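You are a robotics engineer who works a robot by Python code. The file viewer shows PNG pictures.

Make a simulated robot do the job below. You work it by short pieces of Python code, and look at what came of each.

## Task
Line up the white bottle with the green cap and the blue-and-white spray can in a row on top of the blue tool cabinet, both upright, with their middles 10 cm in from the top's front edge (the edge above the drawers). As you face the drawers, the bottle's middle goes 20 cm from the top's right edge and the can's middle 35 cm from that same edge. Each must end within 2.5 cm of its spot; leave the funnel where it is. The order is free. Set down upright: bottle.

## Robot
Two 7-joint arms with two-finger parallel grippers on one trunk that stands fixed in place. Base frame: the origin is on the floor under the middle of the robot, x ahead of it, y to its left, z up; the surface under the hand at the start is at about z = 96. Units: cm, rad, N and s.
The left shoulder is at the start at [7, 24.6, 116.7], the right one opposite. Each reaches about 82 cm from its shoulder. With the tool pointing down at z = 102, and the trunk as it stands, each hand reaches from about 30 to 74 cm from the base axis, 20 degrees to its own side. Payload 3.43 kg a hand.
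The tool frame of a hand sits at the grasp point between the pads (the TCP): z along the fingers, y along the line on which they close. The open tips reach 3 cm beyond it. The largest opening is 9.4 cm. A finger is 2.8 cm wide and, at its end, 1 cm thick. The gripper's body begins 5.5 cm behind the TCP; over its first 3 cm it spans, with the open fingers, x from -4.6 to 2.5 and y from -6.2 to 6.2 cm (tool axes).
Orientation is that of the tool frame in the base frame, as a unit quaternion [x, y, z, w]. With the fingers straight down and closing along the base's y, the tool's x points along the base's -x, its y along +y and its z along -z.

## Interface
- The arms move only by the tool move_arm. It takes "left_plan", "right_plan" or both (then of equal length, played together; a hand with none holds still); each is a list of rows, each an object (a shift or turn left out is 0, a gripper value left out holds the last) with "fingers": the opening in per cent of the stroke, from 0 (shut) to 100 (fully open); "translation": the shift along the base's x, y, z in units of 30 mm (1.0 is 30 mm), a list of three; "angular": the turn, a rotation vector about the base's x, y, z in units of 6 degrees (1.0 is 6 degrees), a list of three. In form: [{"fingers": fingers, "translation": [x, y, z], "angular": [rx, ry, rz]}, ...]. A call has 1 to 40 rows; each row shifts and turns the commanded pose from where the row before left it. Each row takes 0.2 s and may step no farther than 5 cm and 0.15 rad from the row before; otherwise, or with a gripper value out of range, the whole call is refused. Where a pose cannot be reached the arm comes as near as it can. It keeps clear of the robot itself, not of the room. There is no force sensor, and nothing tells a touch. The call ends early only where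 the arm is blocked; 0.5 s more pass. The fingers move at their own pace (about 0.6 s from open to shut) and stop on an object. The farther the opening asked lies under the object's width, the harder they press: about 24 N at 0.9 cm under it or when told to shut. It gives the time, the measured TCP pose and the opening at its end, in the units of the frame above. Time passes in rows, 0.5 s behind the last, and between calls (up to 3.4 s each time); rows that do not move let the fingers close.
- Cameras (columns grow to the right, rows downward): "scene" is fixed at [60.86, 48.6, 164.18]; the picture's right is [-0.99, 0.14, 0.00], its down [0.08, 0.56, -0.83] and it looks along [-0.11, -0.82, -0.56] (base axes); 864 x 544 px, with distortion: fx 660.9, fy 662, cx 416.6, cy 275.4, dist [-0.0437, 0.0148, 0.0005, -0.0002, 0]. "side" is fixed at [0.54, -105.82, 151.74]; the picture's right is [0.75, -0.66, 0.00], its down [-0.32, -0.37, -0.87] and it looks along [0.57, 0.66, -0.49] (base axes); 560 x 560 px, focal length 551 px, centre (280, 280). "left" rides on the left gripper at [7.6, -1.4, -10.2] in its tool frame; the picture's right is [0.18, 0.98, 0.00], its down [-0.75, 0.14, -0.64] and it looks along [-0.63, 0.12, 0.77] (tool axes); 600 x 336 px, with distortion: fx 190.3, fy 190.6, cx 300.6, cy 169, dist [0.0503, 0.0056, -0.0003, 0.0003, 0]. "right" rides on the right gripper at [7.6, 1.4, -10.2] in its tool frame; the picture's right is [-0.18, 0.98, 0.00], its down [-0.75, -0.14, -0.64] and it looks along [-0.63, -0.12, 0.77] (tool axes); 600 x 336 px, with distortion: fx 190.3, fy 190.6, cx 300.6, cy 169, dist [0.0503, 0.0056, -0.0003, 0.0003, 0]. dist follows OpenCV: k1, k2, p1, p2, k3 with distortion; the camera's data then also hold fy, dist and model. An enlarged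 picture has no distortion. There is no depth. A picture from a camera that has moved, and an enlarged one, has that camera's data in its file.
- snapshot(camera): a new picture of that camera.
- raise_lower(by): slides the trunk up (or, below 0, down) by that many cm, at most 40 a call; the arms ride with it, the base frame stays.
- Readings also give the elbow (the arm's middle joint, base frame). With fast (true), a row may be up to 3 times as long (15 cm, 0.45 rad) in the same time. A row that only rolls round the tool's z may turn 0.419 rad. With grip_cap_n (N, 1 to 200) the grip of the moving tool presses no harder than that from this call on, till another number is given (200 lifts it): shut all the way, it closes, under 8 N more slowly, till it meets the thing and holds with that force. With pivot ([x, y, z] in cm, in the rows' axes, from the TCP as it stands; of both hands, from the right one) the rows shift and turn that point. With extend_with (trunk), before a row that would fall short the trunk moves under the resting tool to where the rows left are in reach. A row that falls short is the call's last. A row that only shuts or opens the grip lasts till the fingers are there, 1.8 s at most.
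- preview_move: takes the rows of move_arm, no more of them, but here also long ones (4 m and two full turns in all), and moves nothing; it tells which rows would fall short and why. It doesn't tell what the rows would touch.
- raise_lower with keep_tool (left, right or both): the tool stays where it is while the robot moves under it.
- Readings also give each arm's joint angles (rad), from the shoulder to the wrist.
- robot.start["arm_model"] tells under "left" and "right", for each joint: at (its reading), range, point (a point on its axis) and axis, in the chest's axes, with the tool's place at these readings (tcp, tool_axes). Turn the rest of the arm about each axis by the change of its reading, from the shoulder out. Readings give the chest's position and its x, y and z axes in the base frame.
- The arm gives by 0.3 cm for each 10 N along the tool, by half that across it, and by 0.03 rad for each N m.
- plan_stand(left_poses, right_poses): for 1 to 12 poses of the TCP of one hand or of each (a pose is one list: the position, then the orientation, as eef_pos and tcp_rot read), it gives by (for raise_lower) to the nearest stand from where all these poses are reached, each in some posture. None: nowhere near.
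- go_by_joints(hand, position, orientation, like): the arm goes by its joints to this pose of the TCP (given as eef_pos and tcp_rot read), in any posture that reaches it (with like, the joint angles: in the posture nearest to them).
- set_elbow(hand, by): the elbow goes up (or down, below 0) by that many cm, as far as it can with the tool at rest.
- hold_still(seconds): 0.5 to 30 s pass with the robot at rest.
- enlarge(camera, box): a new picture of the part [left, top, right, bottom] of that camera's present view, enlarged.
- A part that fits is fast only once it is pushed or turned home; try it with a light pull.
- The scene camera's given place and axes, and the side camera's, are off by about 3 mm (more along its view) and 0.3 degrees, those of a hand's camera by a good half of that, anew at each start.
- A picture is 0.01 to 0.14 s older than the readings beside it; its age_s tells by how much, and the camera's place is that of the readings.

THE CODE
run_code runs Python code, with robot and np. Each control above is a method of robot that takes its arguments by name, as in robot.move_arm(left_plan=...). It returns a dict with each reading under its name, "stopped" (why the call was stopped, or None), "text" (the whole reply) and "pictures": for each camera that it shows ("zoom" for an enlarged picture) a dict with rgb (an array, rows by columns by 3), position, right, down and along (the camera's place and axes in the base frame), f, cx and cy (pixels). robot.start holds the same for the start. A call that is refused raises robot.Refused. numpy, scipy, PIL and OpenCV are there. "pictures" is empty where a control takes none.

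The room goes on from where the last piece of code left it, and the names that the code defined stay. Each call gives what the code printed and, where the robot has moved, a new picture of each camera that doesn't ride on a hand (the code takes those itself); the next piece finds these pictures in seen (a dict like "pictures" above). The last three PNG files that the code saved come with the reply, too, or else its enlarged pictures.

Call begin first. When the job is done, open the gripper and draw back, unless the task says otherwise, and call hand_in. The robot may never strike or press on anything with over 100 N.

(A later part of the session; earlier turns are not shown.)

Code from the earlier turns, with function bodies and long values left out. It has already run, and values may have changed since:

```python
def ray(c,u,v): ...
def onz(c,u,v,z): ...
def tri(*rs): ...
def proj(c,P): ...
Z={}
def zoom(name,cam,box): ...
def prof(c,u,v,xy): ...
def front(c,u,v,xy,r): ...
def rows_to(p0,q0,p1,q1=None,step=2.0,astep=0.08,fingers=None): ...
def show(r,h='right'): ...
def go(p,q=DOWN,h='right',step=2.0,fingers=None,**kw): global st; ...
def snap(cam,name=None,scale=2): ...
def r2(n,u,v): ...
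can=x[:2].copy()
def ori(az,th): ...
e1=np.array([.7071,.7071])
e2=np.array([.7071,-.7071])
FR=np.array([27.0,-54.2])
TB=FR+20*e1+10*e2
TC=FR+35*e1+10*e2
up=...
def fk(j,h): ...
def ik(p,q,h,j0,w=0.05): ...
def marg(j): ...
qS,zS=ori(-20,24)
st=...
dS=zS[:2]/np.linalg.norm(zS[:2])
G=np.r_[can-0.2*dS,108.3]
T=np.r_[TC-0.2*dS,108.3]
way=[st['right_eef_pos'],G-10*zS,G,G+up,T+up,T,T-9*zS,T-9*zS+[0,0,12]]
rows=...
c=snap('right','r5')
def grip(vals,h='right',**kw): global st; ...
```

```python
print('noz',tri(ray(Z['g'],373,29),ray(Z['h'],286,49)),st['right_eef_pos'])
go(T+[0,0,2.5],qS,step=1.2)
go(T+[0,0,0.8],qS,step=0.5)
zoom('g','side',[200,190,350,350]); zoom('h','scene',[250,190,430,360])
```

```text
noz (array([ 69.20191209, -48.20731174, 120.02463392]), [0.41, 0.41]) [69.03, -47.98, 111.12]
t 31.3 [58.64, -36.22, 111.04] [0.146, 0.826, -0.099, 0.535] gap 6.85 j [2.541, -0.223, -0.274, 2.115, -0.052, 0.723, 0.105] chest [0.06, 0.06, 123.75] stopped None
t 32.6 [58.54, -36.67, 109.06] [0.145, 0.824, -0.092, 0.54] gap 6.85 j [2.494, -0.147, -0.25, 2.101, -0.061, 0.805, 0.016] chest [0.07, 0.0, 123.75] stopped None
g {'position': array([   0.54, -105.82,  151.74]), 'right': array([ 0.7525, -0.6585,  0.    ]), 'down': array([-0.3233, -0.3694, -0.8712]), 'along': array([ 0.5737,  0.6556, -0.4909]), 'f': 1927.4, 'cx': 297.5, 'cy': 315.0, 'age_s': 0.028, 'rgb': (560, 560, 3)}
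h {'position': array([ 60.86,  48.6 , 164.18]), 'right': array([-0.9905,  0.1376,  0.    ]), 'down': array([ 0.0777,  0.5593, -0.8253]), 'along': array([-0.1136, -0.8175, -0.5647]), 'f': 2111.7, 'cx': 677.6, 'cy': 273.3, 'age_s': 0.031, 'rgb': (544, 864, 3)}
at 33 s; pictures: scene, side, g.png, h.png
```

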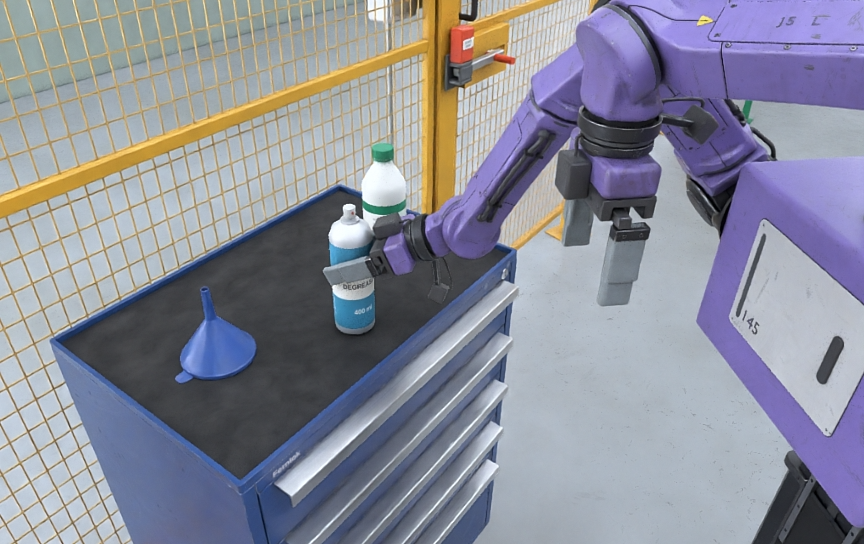

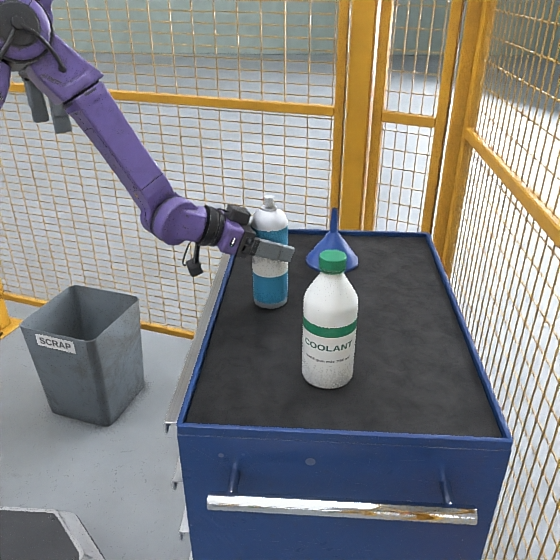

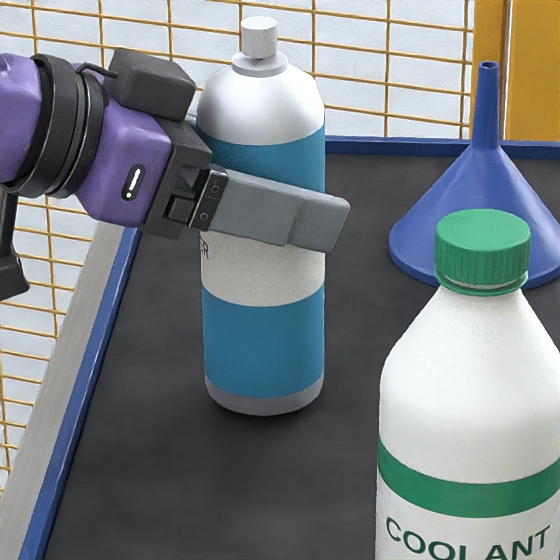

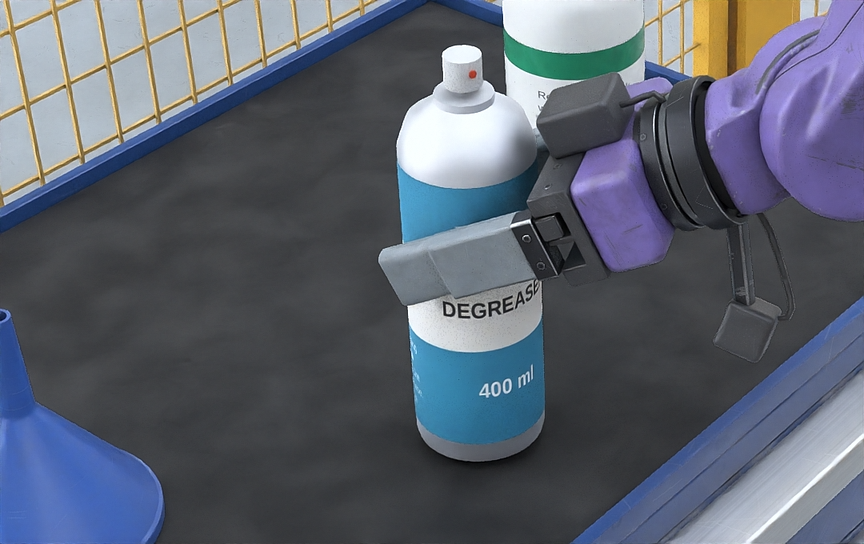

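```python
x,e=tri(ray(Z['g'],259,23),ray(Z['h'],461.5,54));print('noz',x,e,(x[:2]-FR)@e1,(x[:2]-FR)@e2)
go(T+[0,0,-0.1],qS,step=0.25)
if abs(st['right_eef_pos'][2]-108.3)<0.3:
    grip([60,68,74,80,88,100,100])
    p=np.array(st['right_eef_pos'])
    go(p-8*zS,qS,step=1.0)
zoom('g','side',[200,190,350,350]); zoom('h','scene',[250,190,430,360])
```

```text
noz [ 58.62720229 -36.99492834 117.81137898] [0.37, 0.37] 34.529300912787704 10.19788856966504
t 33.9 [58.63, -36.33, 108.31] [0.143, 0.826, -0.094, 0.537] gap 6.85 j [2.471, -0.154, -0.248, 2.093, -0.052, 0.808, 0.012] chest [-0.0, 0.08, 123.76] stopped None
t 36.1 [58.7, -36.41, 108.05] [0.147, 0.826, -0.094, 0.535] gap 9.35 j [2.466, -0.152, -0.246, 2.089, -0.044, 0.806, 0.014] chest [0.01, 0.05, 123.75] stopped None
t 38.5 [51.7, -33.84, 111.41] [0.146, 0.827, -0.092, 0.535] gap 9.35 j [2.721, -0.182, -0.164, 2.377, -0.009, 0.857, -0.058] chest [0.01, 0.05, 123.73] stopped None
g {'position': array([   0.54, -105.82,  151.74]), 'right': array([ 0.7525, -0.6585,  0.    ]), 'down': array([-0.3233, -0.3694, -0.8712]), 'along': array([ 0.5737,  0.6556, -0.4909]), 'f': 1927.4, 'cx': 297.5, 'cy': 315.0, 'age_s': 0.027, 'rgb': (560, 560, 3)}
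h {'position': array([ 60.86,  48.6 , 164.18]), 'right': array([-0.9905,  0.1376,  0.    ]), 'down': array([ 0.0777,  0.5593, -0.8253]), 'along': array([-0.1136, -0.8175, -0.5647]), 'f': 2111.7, 'cx': 677.6, 'cy': 273.3, 'age_s': 0.03, 'rgb': (544, 864, 3)}
at 39 s; pictures: scene, side, g.png, h.png
```

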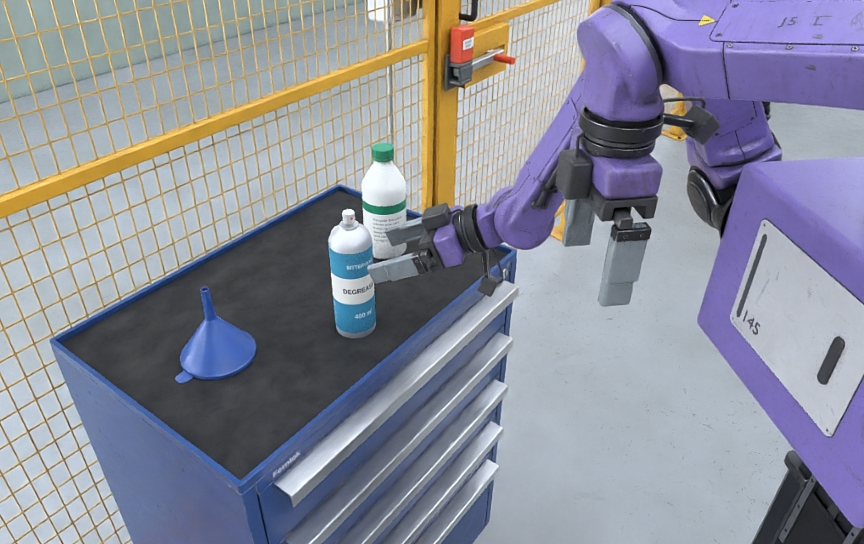

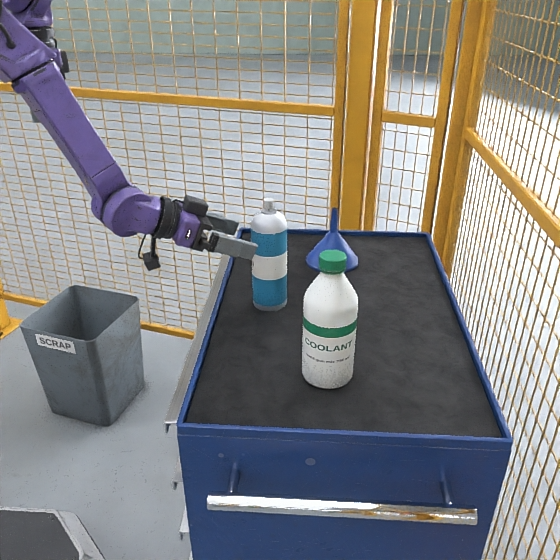

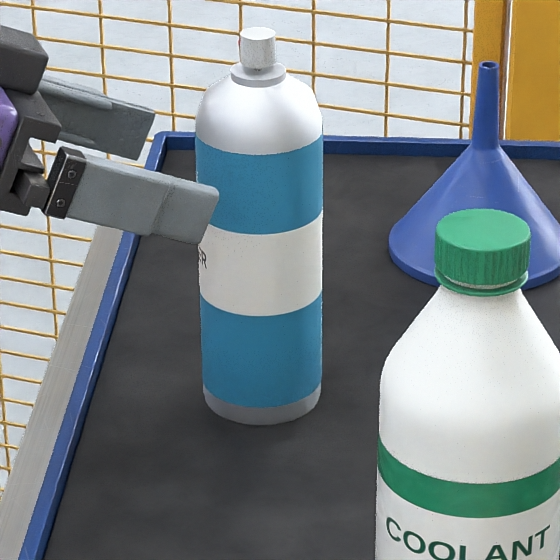

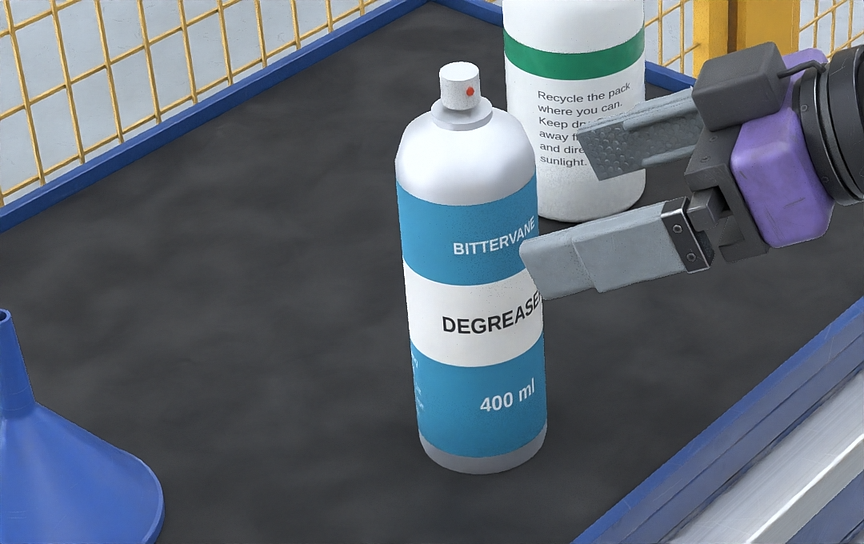

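```python
x,e=tri(ray(Z['g'],257.5,33),ray(Z['h'],459,71));print('noz',x,e,(x[:2]-FR)@e1,(x[:2]-FR)@e2)
bot=np.array([51.53,-59.15])
p=np.array(st['right_eef_pos'])
for az in [-38,-20,-55]:
    qT,zT=ori(az,90);qM,_=ori((az-20)/2,50)
    way=[(p,qS),(p+[0,0,6],qS),([50,-41,125],qM),(np.r_[bot,125],qT),(np.r_[bot,117],qT),(np.r_[bot,120],qT),(np.r_[TB,120],qT),(np.r_[TB,117],qT),(np.r_[TB,127],qT)]
    rows=[]
    for (p0,q0),(p1,q1) in zip(way,way[1:]): rows+=rows_to(p0,q0,p1,q1,step=3.5,astep=0.1)
    print(az,len(rows),robot.preview_move(right_plan=rows)['text'])
    j=np.array(st['right_joint angles'])
    for P,q in way:
        j,e=ik(np.array(P),q,123.7,j);print('  ',j.round(2),round(e,2))
```

```text
noz [ 58.80318312 -36.65372745 117.13704301] [0.37, 0.37] 34.89500010496288 10.081061466398076
-38 27 right hand would fall short: row 13, 14, 15 (row 13: joint 1, 7 at its end (1 is at the shoulder); short by 2.2 cm and 0.105 rad; another posture of the arm reaches the last pose; with extend_with the robot looks for a place from which the rows are in reach)
   [ 2.72 -0.18 -0.16  2.38 -0.01  0.87 -0.06] 0.0
   [ 2.92 -0.29 -0.19  2.39 -0.04  0.62  0.12] 0.0
   [ 2.92 -0.35 -0.57  2.01  0.89 -0.59 -0.26] 1.34
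   [ 2.39  0.36 -0.72  0.79  0.87 -1.9   0.52] 0.0
   [ 2.33  0.32 -0.74  1.    0.82 -1.61  0.33] 0.0
   [ 2.36  0.33 -0.74  0.94  0.84 -1.71  0.39] 0.0
   [ 2.6  -0.03 -0.71  1.52  0.81 -1.47  0.33] 0.0
   [ 2.56 -0.03 -0.7   1.56  0.81 -1.37  0.27] 0.0
   [ 2.66 -0.02 -0.72  1.38  0.85 -1.7   0.47] 0.0
-20 26 right hand would fall short: row 10, 11, 12, 13, 14 (row 10: joint 1, 7 at its end (1 is at the shoulder); short by 1.9 cm and 0.07 rad; another posture of the arm reaches the last pose; with extend_with the robot looks for a place from which the rows are in reach)
   [ 2.72 -0.18 -0.16  2.38 -0.01  0.87 -0.06] 0.0
   [ 2.92 -0.29 -0.19  2.39 -0.04  0.62  0.12] 0.0
   [ 2.92 -0.35 -0.62  2.03  1.14 -0.67 -0.6 ] 0.87
   [ 2.35  0.33 -0.8   0.79  0.98 -1.92  0.17] 0.0
   [ 2.29  0.28 -0.82  1.    0.94 -1.64 -0.02] 0.0
   [ 2.32  0.29 -0.82  0.94  0.95 -1.73  0.04] 0.0
   [ 2.54 -0.09 -0.79  1.52  0.94 -1.51 -0.04] 0.0
   [ 2.5  -0.09 -0.78  1.56  0.94 -1.42 -0.1 ] 0.0
   [ 2.61 -0.08 -0.81  1.38  0.96 -1.73  0.1 ] 0.0
-55 28 right hand would fall short: row 15, 16 (row 15: joint 7 at its end (1 is at the shoulder); short by 0.8 cm and 0.035 rad; another posture of the arm reaches the last pose; with extend_with the robot looks for a place from which the rows are in reach)
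   [ 2.72 -0.18 -0.16  2.38 -0.01  0.87 -0.06] 0.0
   [ 2.92 -0.29 -0.19  2.39 -0.04  0.62  0.12] 0.0
   [ 2.92 -0.35 -0.51  1.99  0.6  -0.56  0.13] 1.45
   [ 2.42  0.4  -0.63  0.79  0.76 -1.89  0.85] 0.0
   [ 2.37  0.37 -0.64  1.    0.69 -1.59  0.68] 0.0
   [ 2.4   0.38 -0.64  0.94  0.71 -1.69  0.73] 0.0
   [ 2.66  0.04 -0.62  1.52  0.67 -1.43  0.7 ] 0.0
   [ 2.62  0.05 -0.61  1.56  0.66 -1.34  0.65] 0.0
   [ 2.72  0.05 -0.63  1.38  0.72 -1.67  0.82] 0.0
at 39 s; pictures: scene, side
```

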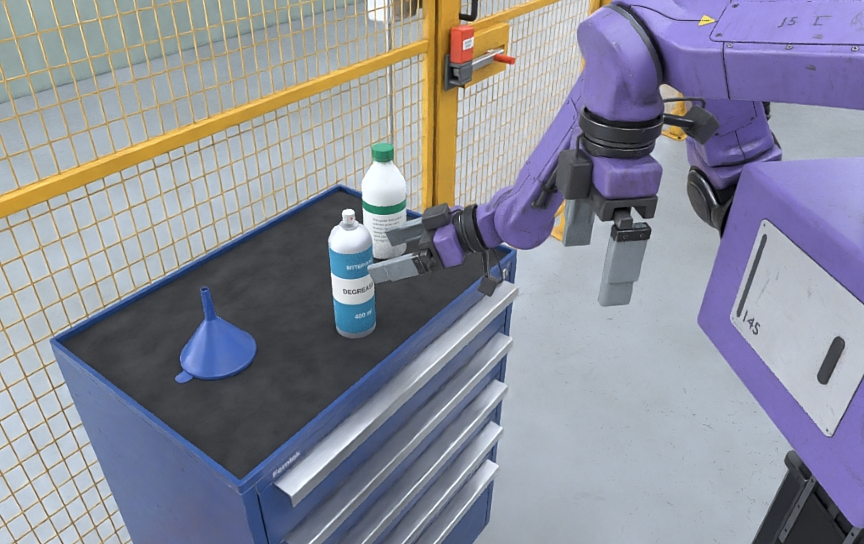

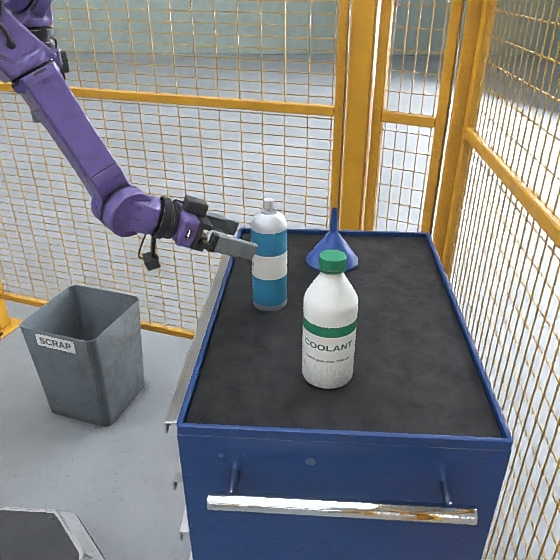

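```python
qM,_=ori(-28,30)
way=[(p,qS),(p+[-0.3,-0.3,6],qS),([51,-41,122],qM),([54,-47,129],qM)]
rows=[]
for (p0,q0),(p1,q1) in zip(way,way[1:]): rows+=rows_to(p0,q0,p1,q1,step=1.6,astep=0.06)
t=robot.preview_move(right_plan=rows)['text'];print(t)
if t.startswith('every'):
    st=robot.move_arm(right_plan=rows);show(st)
    qT,zT=ori(-38,90);P=np.array([49,-55,129.])
    j,e=ik(P,qT,123.7,np.array([2.6,0.2,-0.7,1.0,0.85,-1.85,0.55]));print(j.round(2),e)
    j0=np.array(st['right_joint angles'])
    for s in np.linspace(0,1,7): print(fk(j0+(j-j0)*s,st['chest position'][2])[0].round(0))
```

```text
every row is in reach
t 43.2 [54.09, -46.9, 129.13] [0.21, 0.84, -0.123, 0.486] gap 9.35 j [2.944, -0.209, -0.569, 2.011, -1.609, 0.206, 1.726] chest [-0.0, 0.06, 123.77] stopped None
[ 2.58  0.22 -0.73  1.03  0.82 -1.87  0.52] 6.247709340729752e-06
[ 54. -47. 129.]
[ 54. -54. 133.]
[ 52. -59. 134.]
[ 50. -61. 132.]
[ 48. -61. 130.]
[ 48. -58. 129.]
[ 49. -55. 129.]
at 43 s; pictures: scene, side
```

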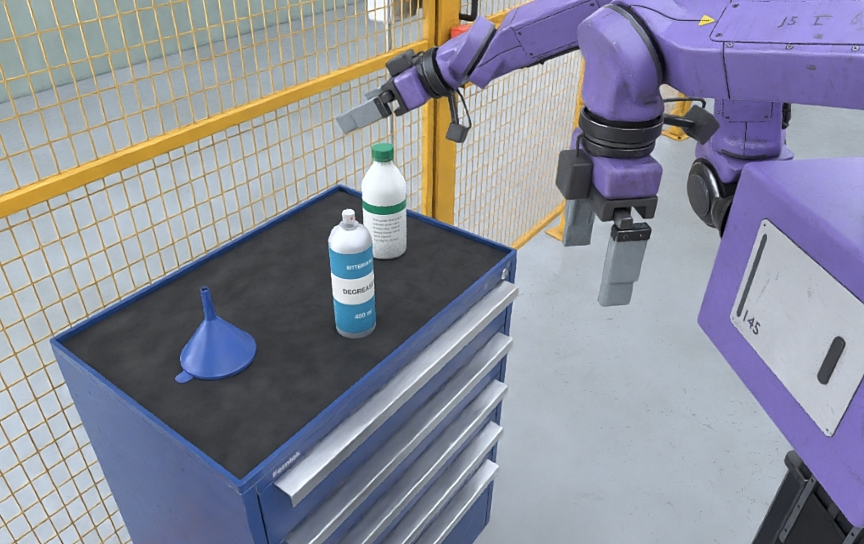

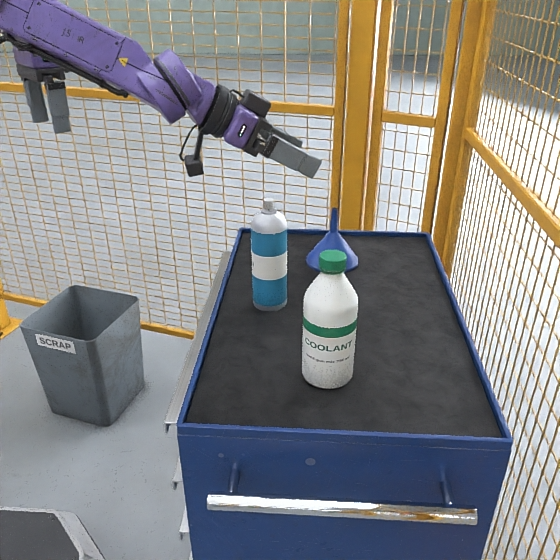

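```python
st=robot.go_by_joints(hand='right',position=P.tolist(),orientation=qT.tolist(),like=j.tolist());show(st)
snap('right','r7')
way=[st['right_eef_pos'],np.r_[bot,123],np.r_[bot,117],np.r_[bot,120],np.r_[TB,120],np.r_[TB,117],np.r_[TB,127]]
rows=[]
for p0,p1 in zip(way,way[1:]): rows+=rows_to(p0,qT,p1,None,step=2)
print(robot.preview_move(right_plan=rows)['text'])
go(np.r_[bot,123],qT,step=1.3)
snap('right','r8')
for n in ['r7','r8']: print(proj(Z[n],np.r_[bot,117.15])*2)
```

```text
t 46.5 [49.09, -54.96, 128.99] [0.324, 0.946, 0.001, 0.0] gap 9.35 j [2.58, 0.227, -0.723, 1.028, 0.812, -1.878, 0.529] chest [-0.06, -0.05, 123.59] stopped None
every row is in reach
t 48.3 [51.55, -59.23, 122.91] [0.325, 0.946, 0.001, 0.0] gap 9.35 j [2.395, 0.368, -0.684, 0.85, 0.798, -1.815, 0.48] chest [-0.08, -0.06, 123.6] stopped None
[588.1987712  266.56236975]
[603.27568153 238.70750505]
at 48 s; pictures: scene, side, r7.png, r8.png
```

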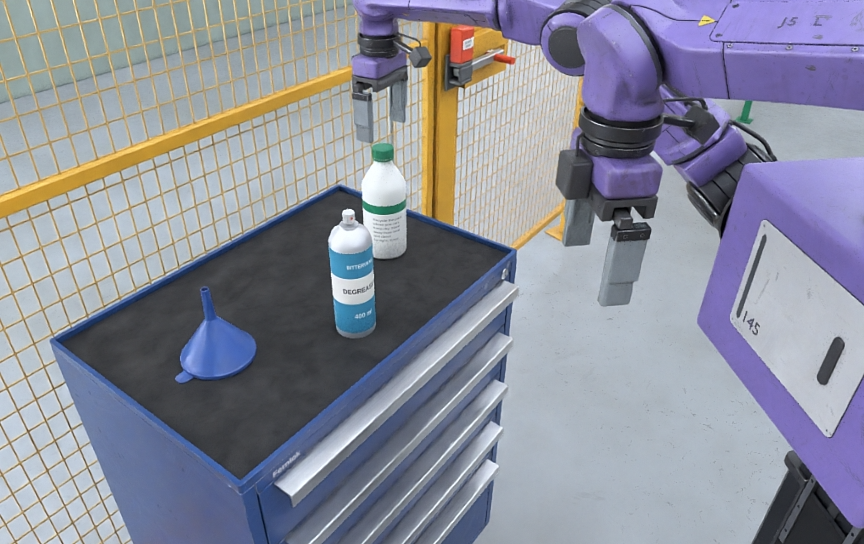

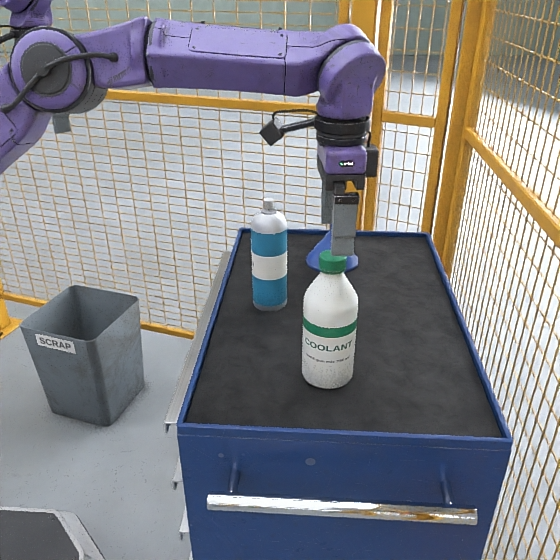

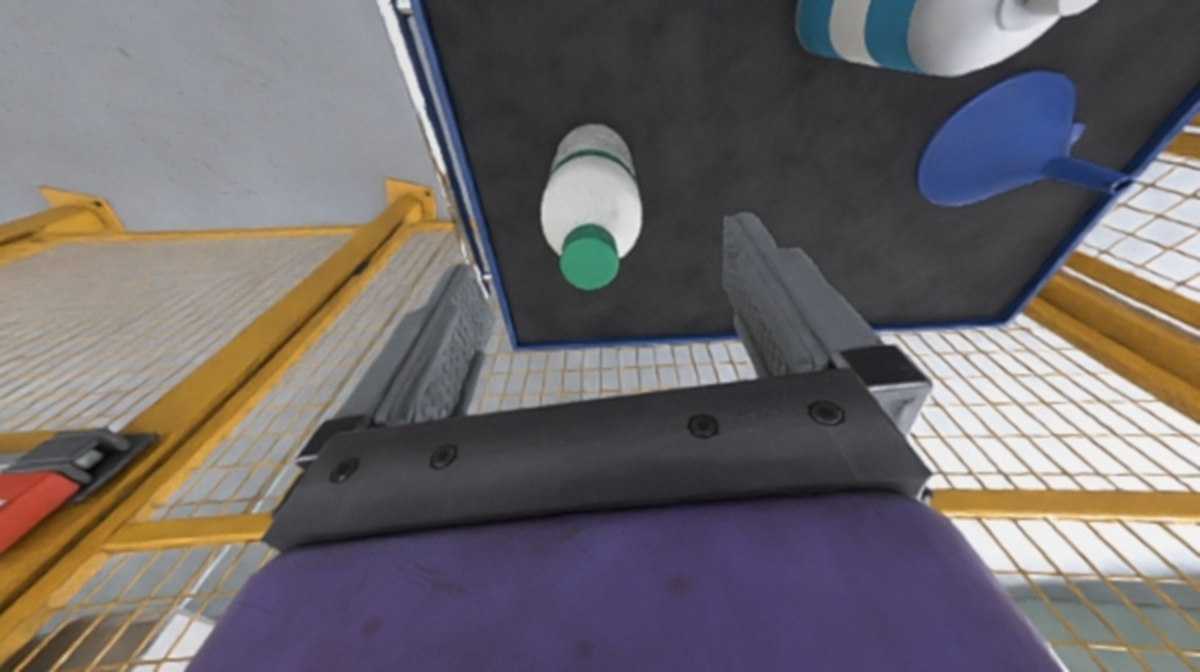

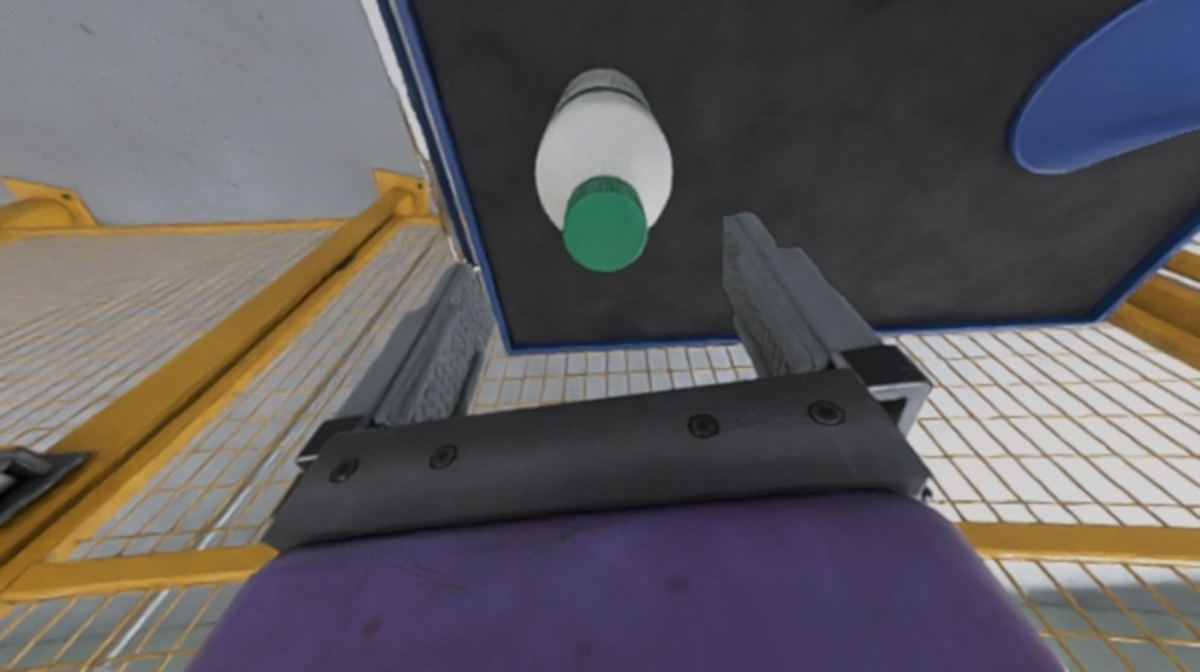

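```python
for n,uv in [('r7',(589.5,264)),('r8',(605.5,233))]:
    p_,d_=r2(n,*uv);print((p_+d_*(117.15-p_[2])/d_[2]).round(2))
bot=np.array([51.48,-59.05])
go(np.r_[bot,119.5],qT,step=1.0)
go(np.r_[bot,117.6],qT,step=0.5,fingers=70)
snap('right','r9');zoom('g','side',[270,200,400,330]); zoom('h','scene',[320,100,450,200])
```

```text
[ 51.42 -58.94 117.15]
[ 51.39 -58.88 117.15]
t 49.5 [51.33, -59.09, 119.64] [0.329, 0.944, -0.004, -0.001] gap 9.35 j [2.384, 0.344, -0.695, 0.958, 0.759, -1.676, 0.408] chest [-0.06, -0.06, 123.6] stopped None
t 50.9 [51.41, -59.09, 117.49] [0.326, 0.945, 0.001, 0.0] gap 6.54 j [2.368, 0.346, -0.686, 0.997, 0.747, -1.616, 0.367] chest [-0.07, -0.08, 123.59] stopped None
g {'position': array([   0.54, -105.82,  151.74]), 'right': array([ 0.7525, -0.6585,  0.    ]), 'down': array([-0.3233, -0.3694, -0.8712]), 'along': array([ 0.5737,  0.6556, -0.4909]), 'f': 2372.2, 'cx': 43.1, 'cy': 344.6, 'age_s': 0.043, 'rgb': (560, 560, 3)}
h {'position': array([ 60.86,  48.6 , 164.18]), 'right': array([-0.9905,  0.1376,  0.    ]), 'down': array([ 0.0777,  0.5593, -0.8253]), 'along': array([-0.1136, -0.8175, -0.5647]), 'f': 3576.6, 'cx': 603.6, 'cy': 951.7, 'age_s': 0.046, 'rgb': (544, 864, 3)}
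at 51 s; pictures: scene, side, r9.png, g.png, h.png
```

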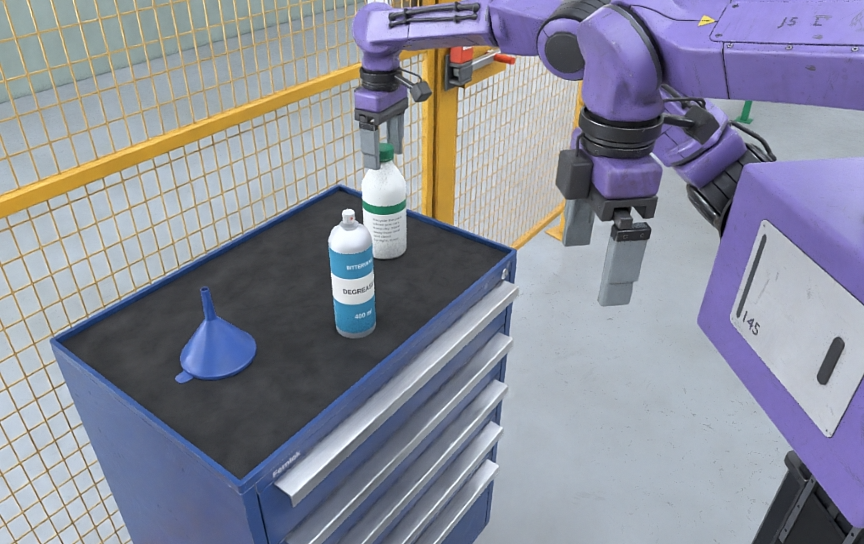

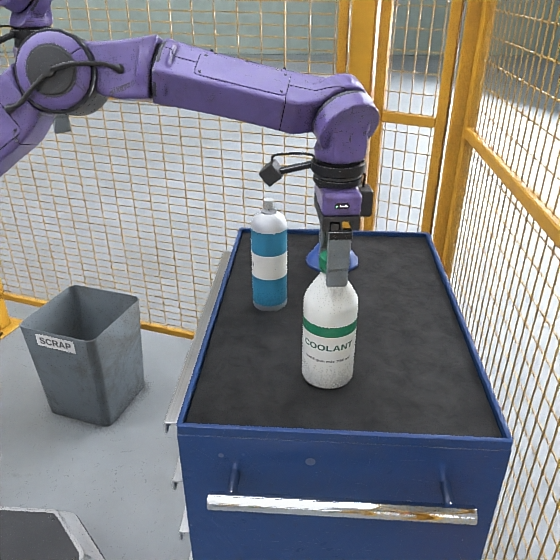

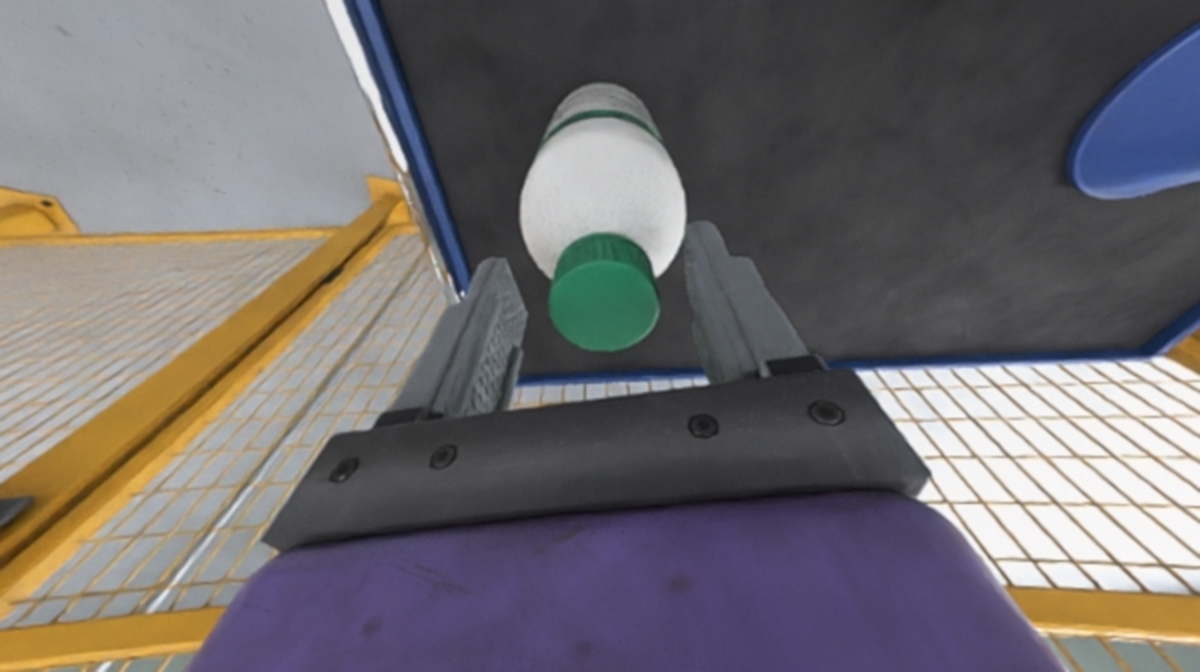

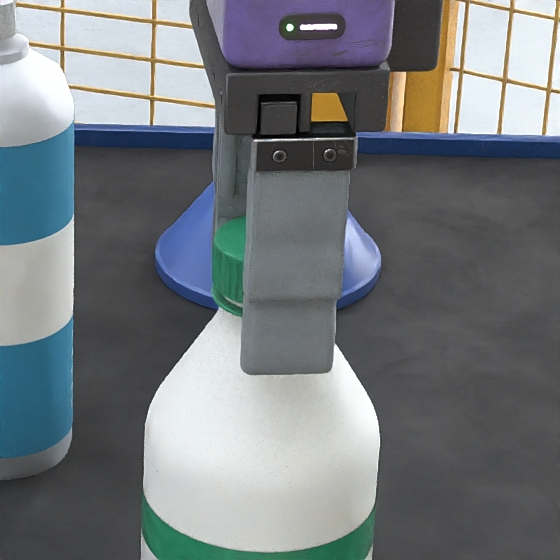

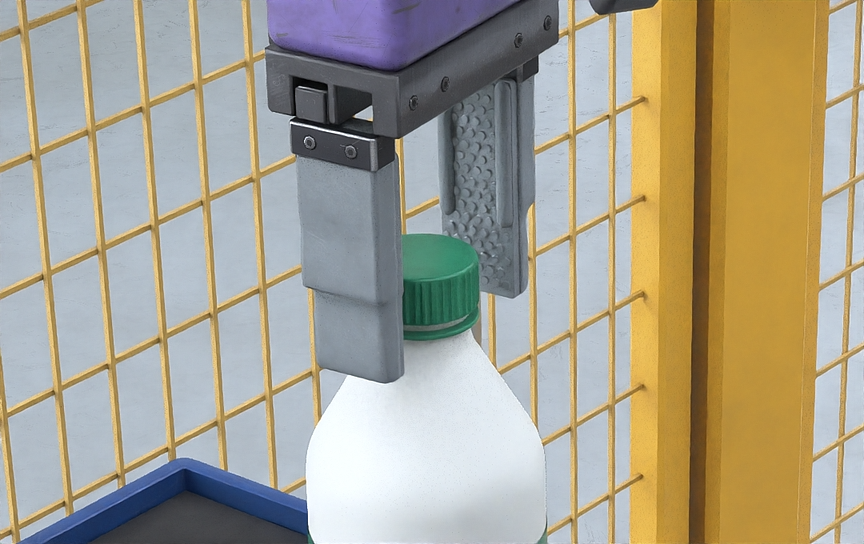

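```python
grip([60,52,45,40,32,15,0,0])
Gb=np.array(st['right_eef_pos'])
if 3.2<st['right_finger_gap']<4.5:
    go(Gb+[0,0,2.7],qT,step=0.6)
snap('right','r10');zoom('g','side',[240,200,430,400]); zoom('h','scene',[300,100,470,280])
```

```text
t 52.9 [51.59, -59.0, 117.62] [0.324, 0.946, 0.001, 0.001] gap 3.7 j [2.37, 0.346, -0.686, 0.998, 0.747, -1.614, 0.367] chest [-0.06, -0.05, 123.6] stopped None
t 55.1 [51.65, -58.97, 120.33] [0.325, 0.946, 0.002, -0.001] gap 3.7 j [2.395, 0.354, -0.681, 0.941, 0.757, -1.707, 0.422] chest [0.12, 0.03, 123.61] stopped None
g {'position': array([   0.54, -105.82,  151.74]), 'right': array([ 0.7525, -0.6585,  0.    ]), 'down': array([-0.3233, -0.3694, -0.8712]), 'along': array([ 0.5737,  0.6556, -0.4909]), 'f': 1541.9, 'cx': 126.0, 'cy': 224.0, 'age_s': 0.021, 'rgb': (560, 560, 3)}
h {'position': array([ 60.86,  48.6 , 164.18]), 'right': array([-0.9905,  0.1376,  0.    ]), 'down': array([ 0.0777,  0.5593, -0.8253]), 'along': array([-0.1136, -0.8175, -0.5647]), 'f': 1991.3, 'cx': 527.6, 'cy': 530.1, 'age_s': 0.024, 'rgb': (544, 864, 3)}
at 55 s; pictures: scene, side, r10.png, g.png, h.png
```

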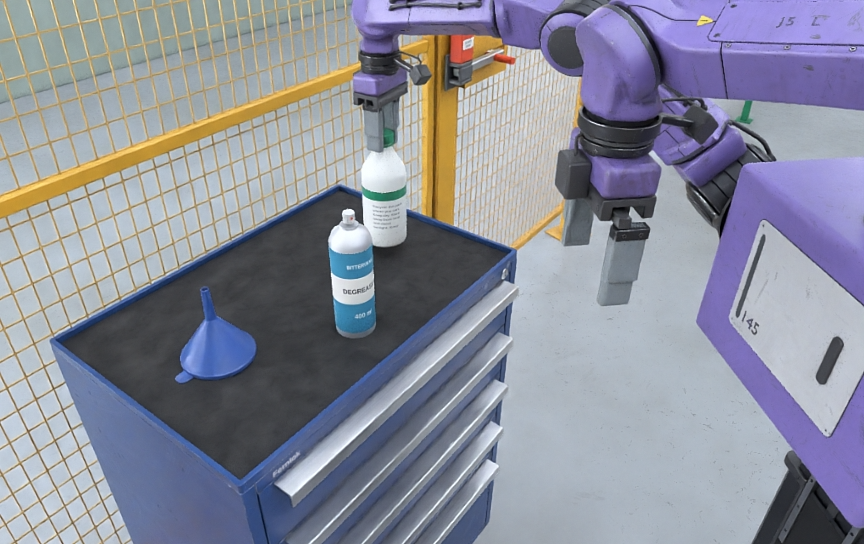

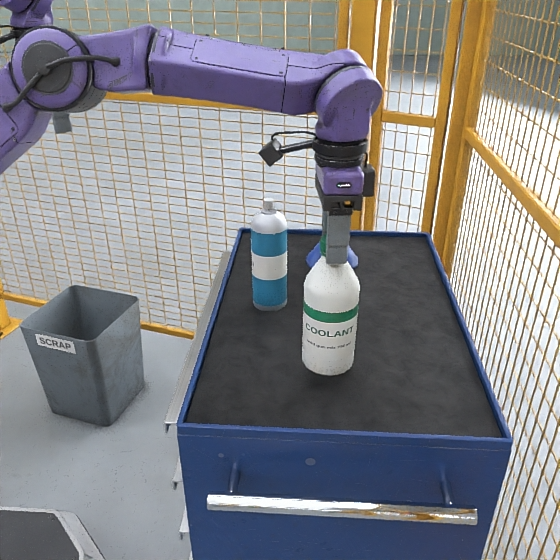

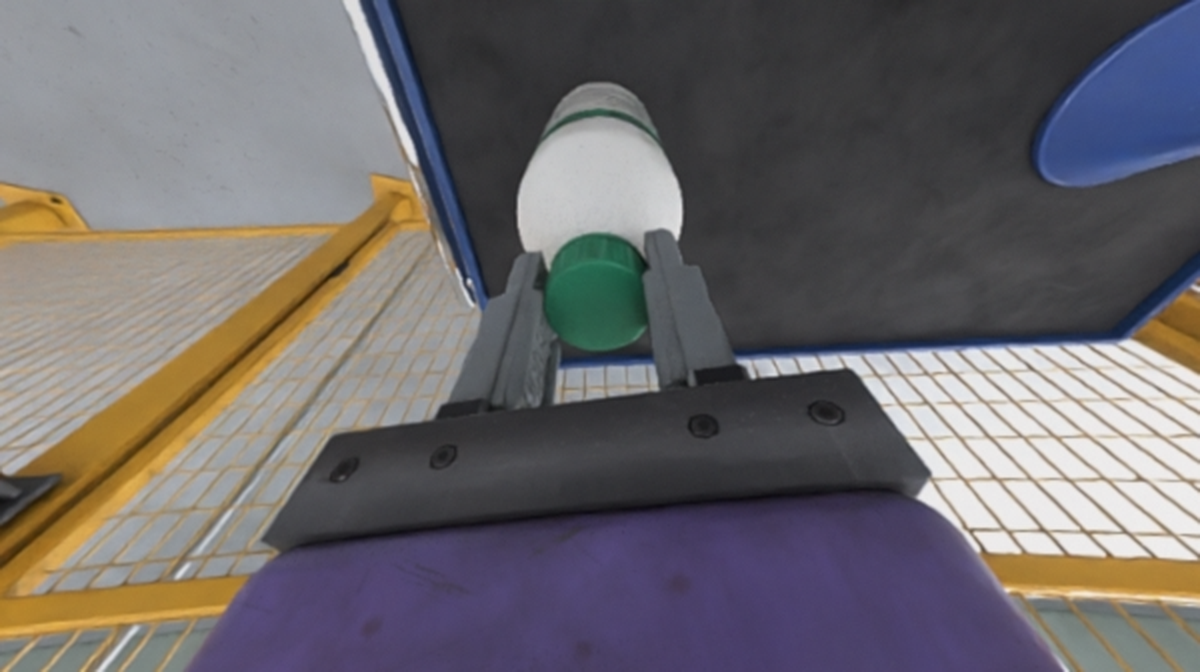

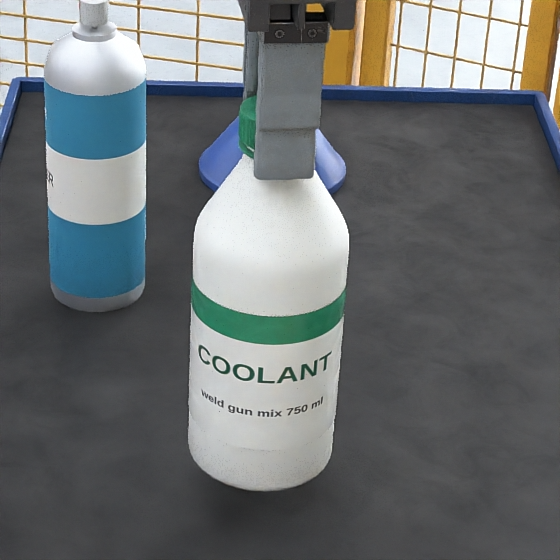

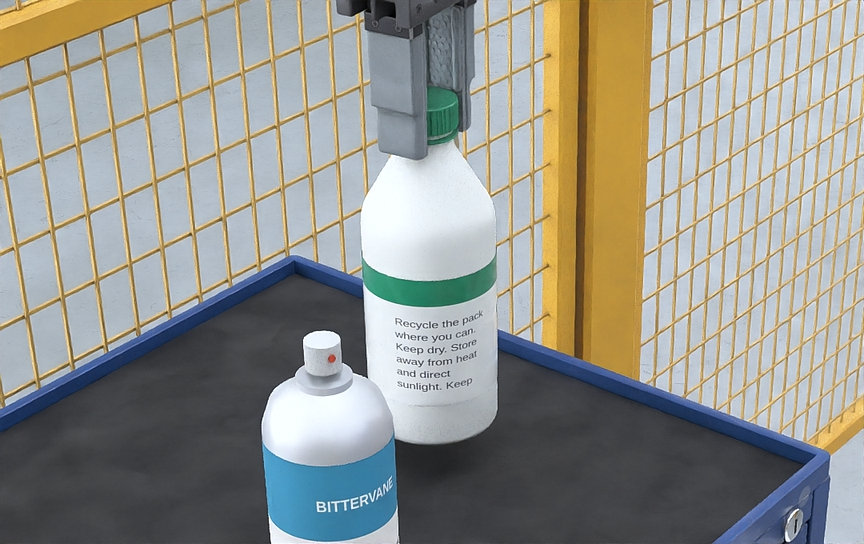

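```python
go(np.r_[TB,120.2],qT,step=0.9)
go(np.r_[TB,118.3],qT,step=0.4)
snap('right','r11');zoom('g','side',[190,200,380,400]); zoom('h','scene',[310,140,490,340])
```

```text
t 58.4 [47.95, -47.08, 120.09] [0.325, 0.946, 0.002, -0.001] gap 3.7 j [2.625, -0.019, -0.689, 1.532, 0.777, -1.459, 0.342] chest [0.12, -0.18, 123.72] stopped None
t 59.9 [48.29, -47.1, 118.35] [0.326, 0.945, -0.002, 0.0] gap 3.7 j [2.597, -0.014, -0.681, 1.546, 0.766, -1.405, 0.319] chest [0.1, -0.22, 123.72] stopped None
g {'position': array([   0.54, -105.82,  151.74]), 'right': array([ 0.7525, -0.6585,  0.    ]), 'down': array([-0.3233, -0.3694, -0.8712]), 'along': array([ 0.5737,  0.6556, -0.4909]), 'f': 1541.9, 'cx': 266.0, 'cy': 224.0, 'age_s': 0.034, 'rgb': (560, 560, 3)}
h {'position': array([ 60.86,  48.6 , 164.18]), 'right': array([-0.9905,  0.1376,  0.    ]), 'down': array([ 0.0777,  0.5593, -0.8253]), 'along': array([-0.1136, -0.8175, -0.5647]), 'f': 1795.9, 'cx': 477.2, 'cy': 368.5, 'age_s': 0.037, 'rgb': (544, 864, 3)}
at 60 s; pictures: scene, side, r11.png, g.png, h.png
```

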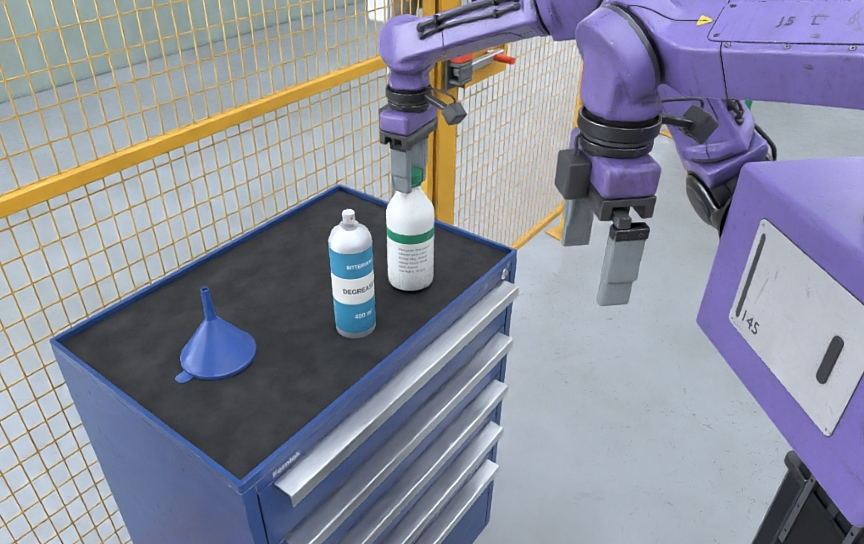

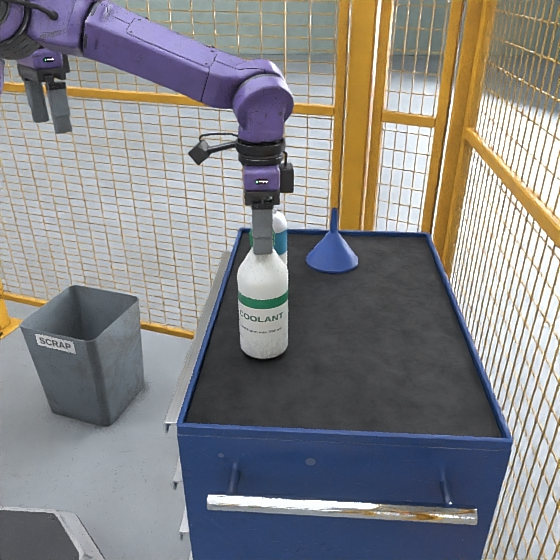

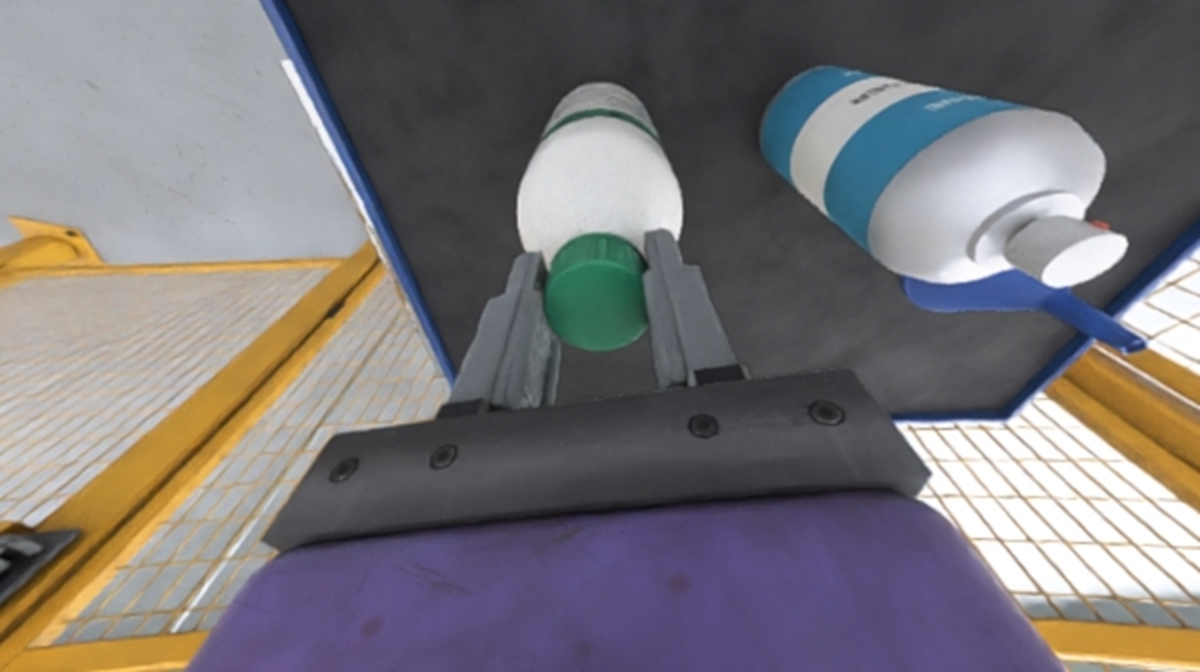

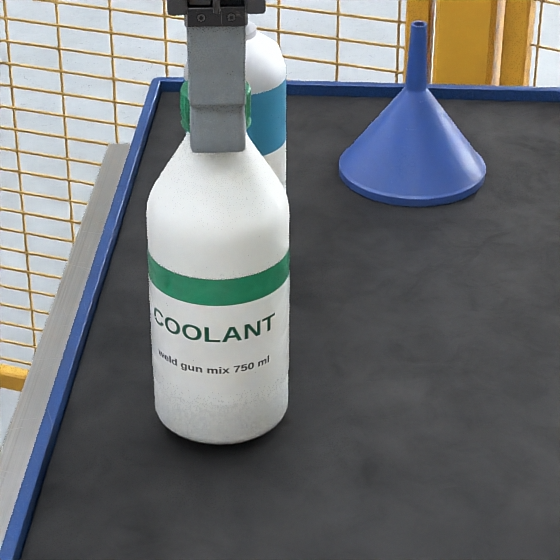

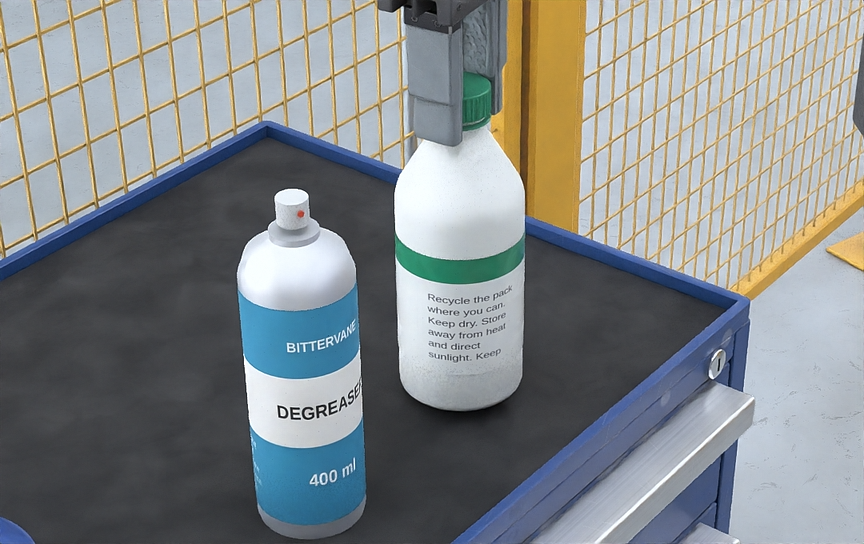

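```python
go(np.r_[TB,117.4],qT,step=0.2)
if st['right_eef_pos'][2]<117.75:
    grip([30,38,43,50,60,75,90,100])
    go(np.r_[TB,127],qT,step=1.2)
snap('right','r12');zoom('g','side',[190,190,390,400]); zoom('h','scene',[310,140,490,340])
```

```text
t 61.2 [48.14, -47.18, 117.67] [0.324, 0.946, -0.002, 0.0] gap 3.7 j [2.592, -0.012, -0.679, 1.564, 0.761, -1.375, 0.302] chest [0.07, 0.08, 123.8] stopped None
t 64.4 [48.1, -47.16, 117.3] [0.328, 0.945, -0.001, -0.001] gap 9.41 j [2.587, -0.009, -0.679, 1.56, 0.761, -1.372, 0.307] chest [0.08, 0.05, 123.79] stopped None
t 66.5 [48.37, -47.1, 127.07] [0.324, 0.946, -0.002, 0.004] gap 9.41 j [2.691, 0.005, -0.682, 1.382, 0.784, -1.67, 0.483] chest [0.07, 0.07, 123.78] stopped None
g {'position': array([   0.54, -105.82,  151.74]), 'right': array([ 0.7525, -0.6585,  0.    ]), 'down': array([-0.3233, -0.3694, -0.8712]), 'along': array([ 0.5737,  0.6556, -0.4909]), 'f': 1468.5, 'cx': 253.3, 'cy': 240.0, 'age_s': 0.035, 'rgb': (560, 560, 3)}
h {'position': array([ 60.86,  48.6 , 164.18]), 'right': array([-0.9905,  0.1376,  0.    ]), 'down': array([ 0.0777,  0.5593, -0.8253]), 'along': array([-0.1136, -0.8175, -0.5647]), 'f': 1795.9, 'cx': 477.2, 'cy': 368.5, 'age_s': 0.038, 'rgb': (544, 864, 3)}
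at 67 s; pictures: scene, side, r12.png, g.png, h.png
```

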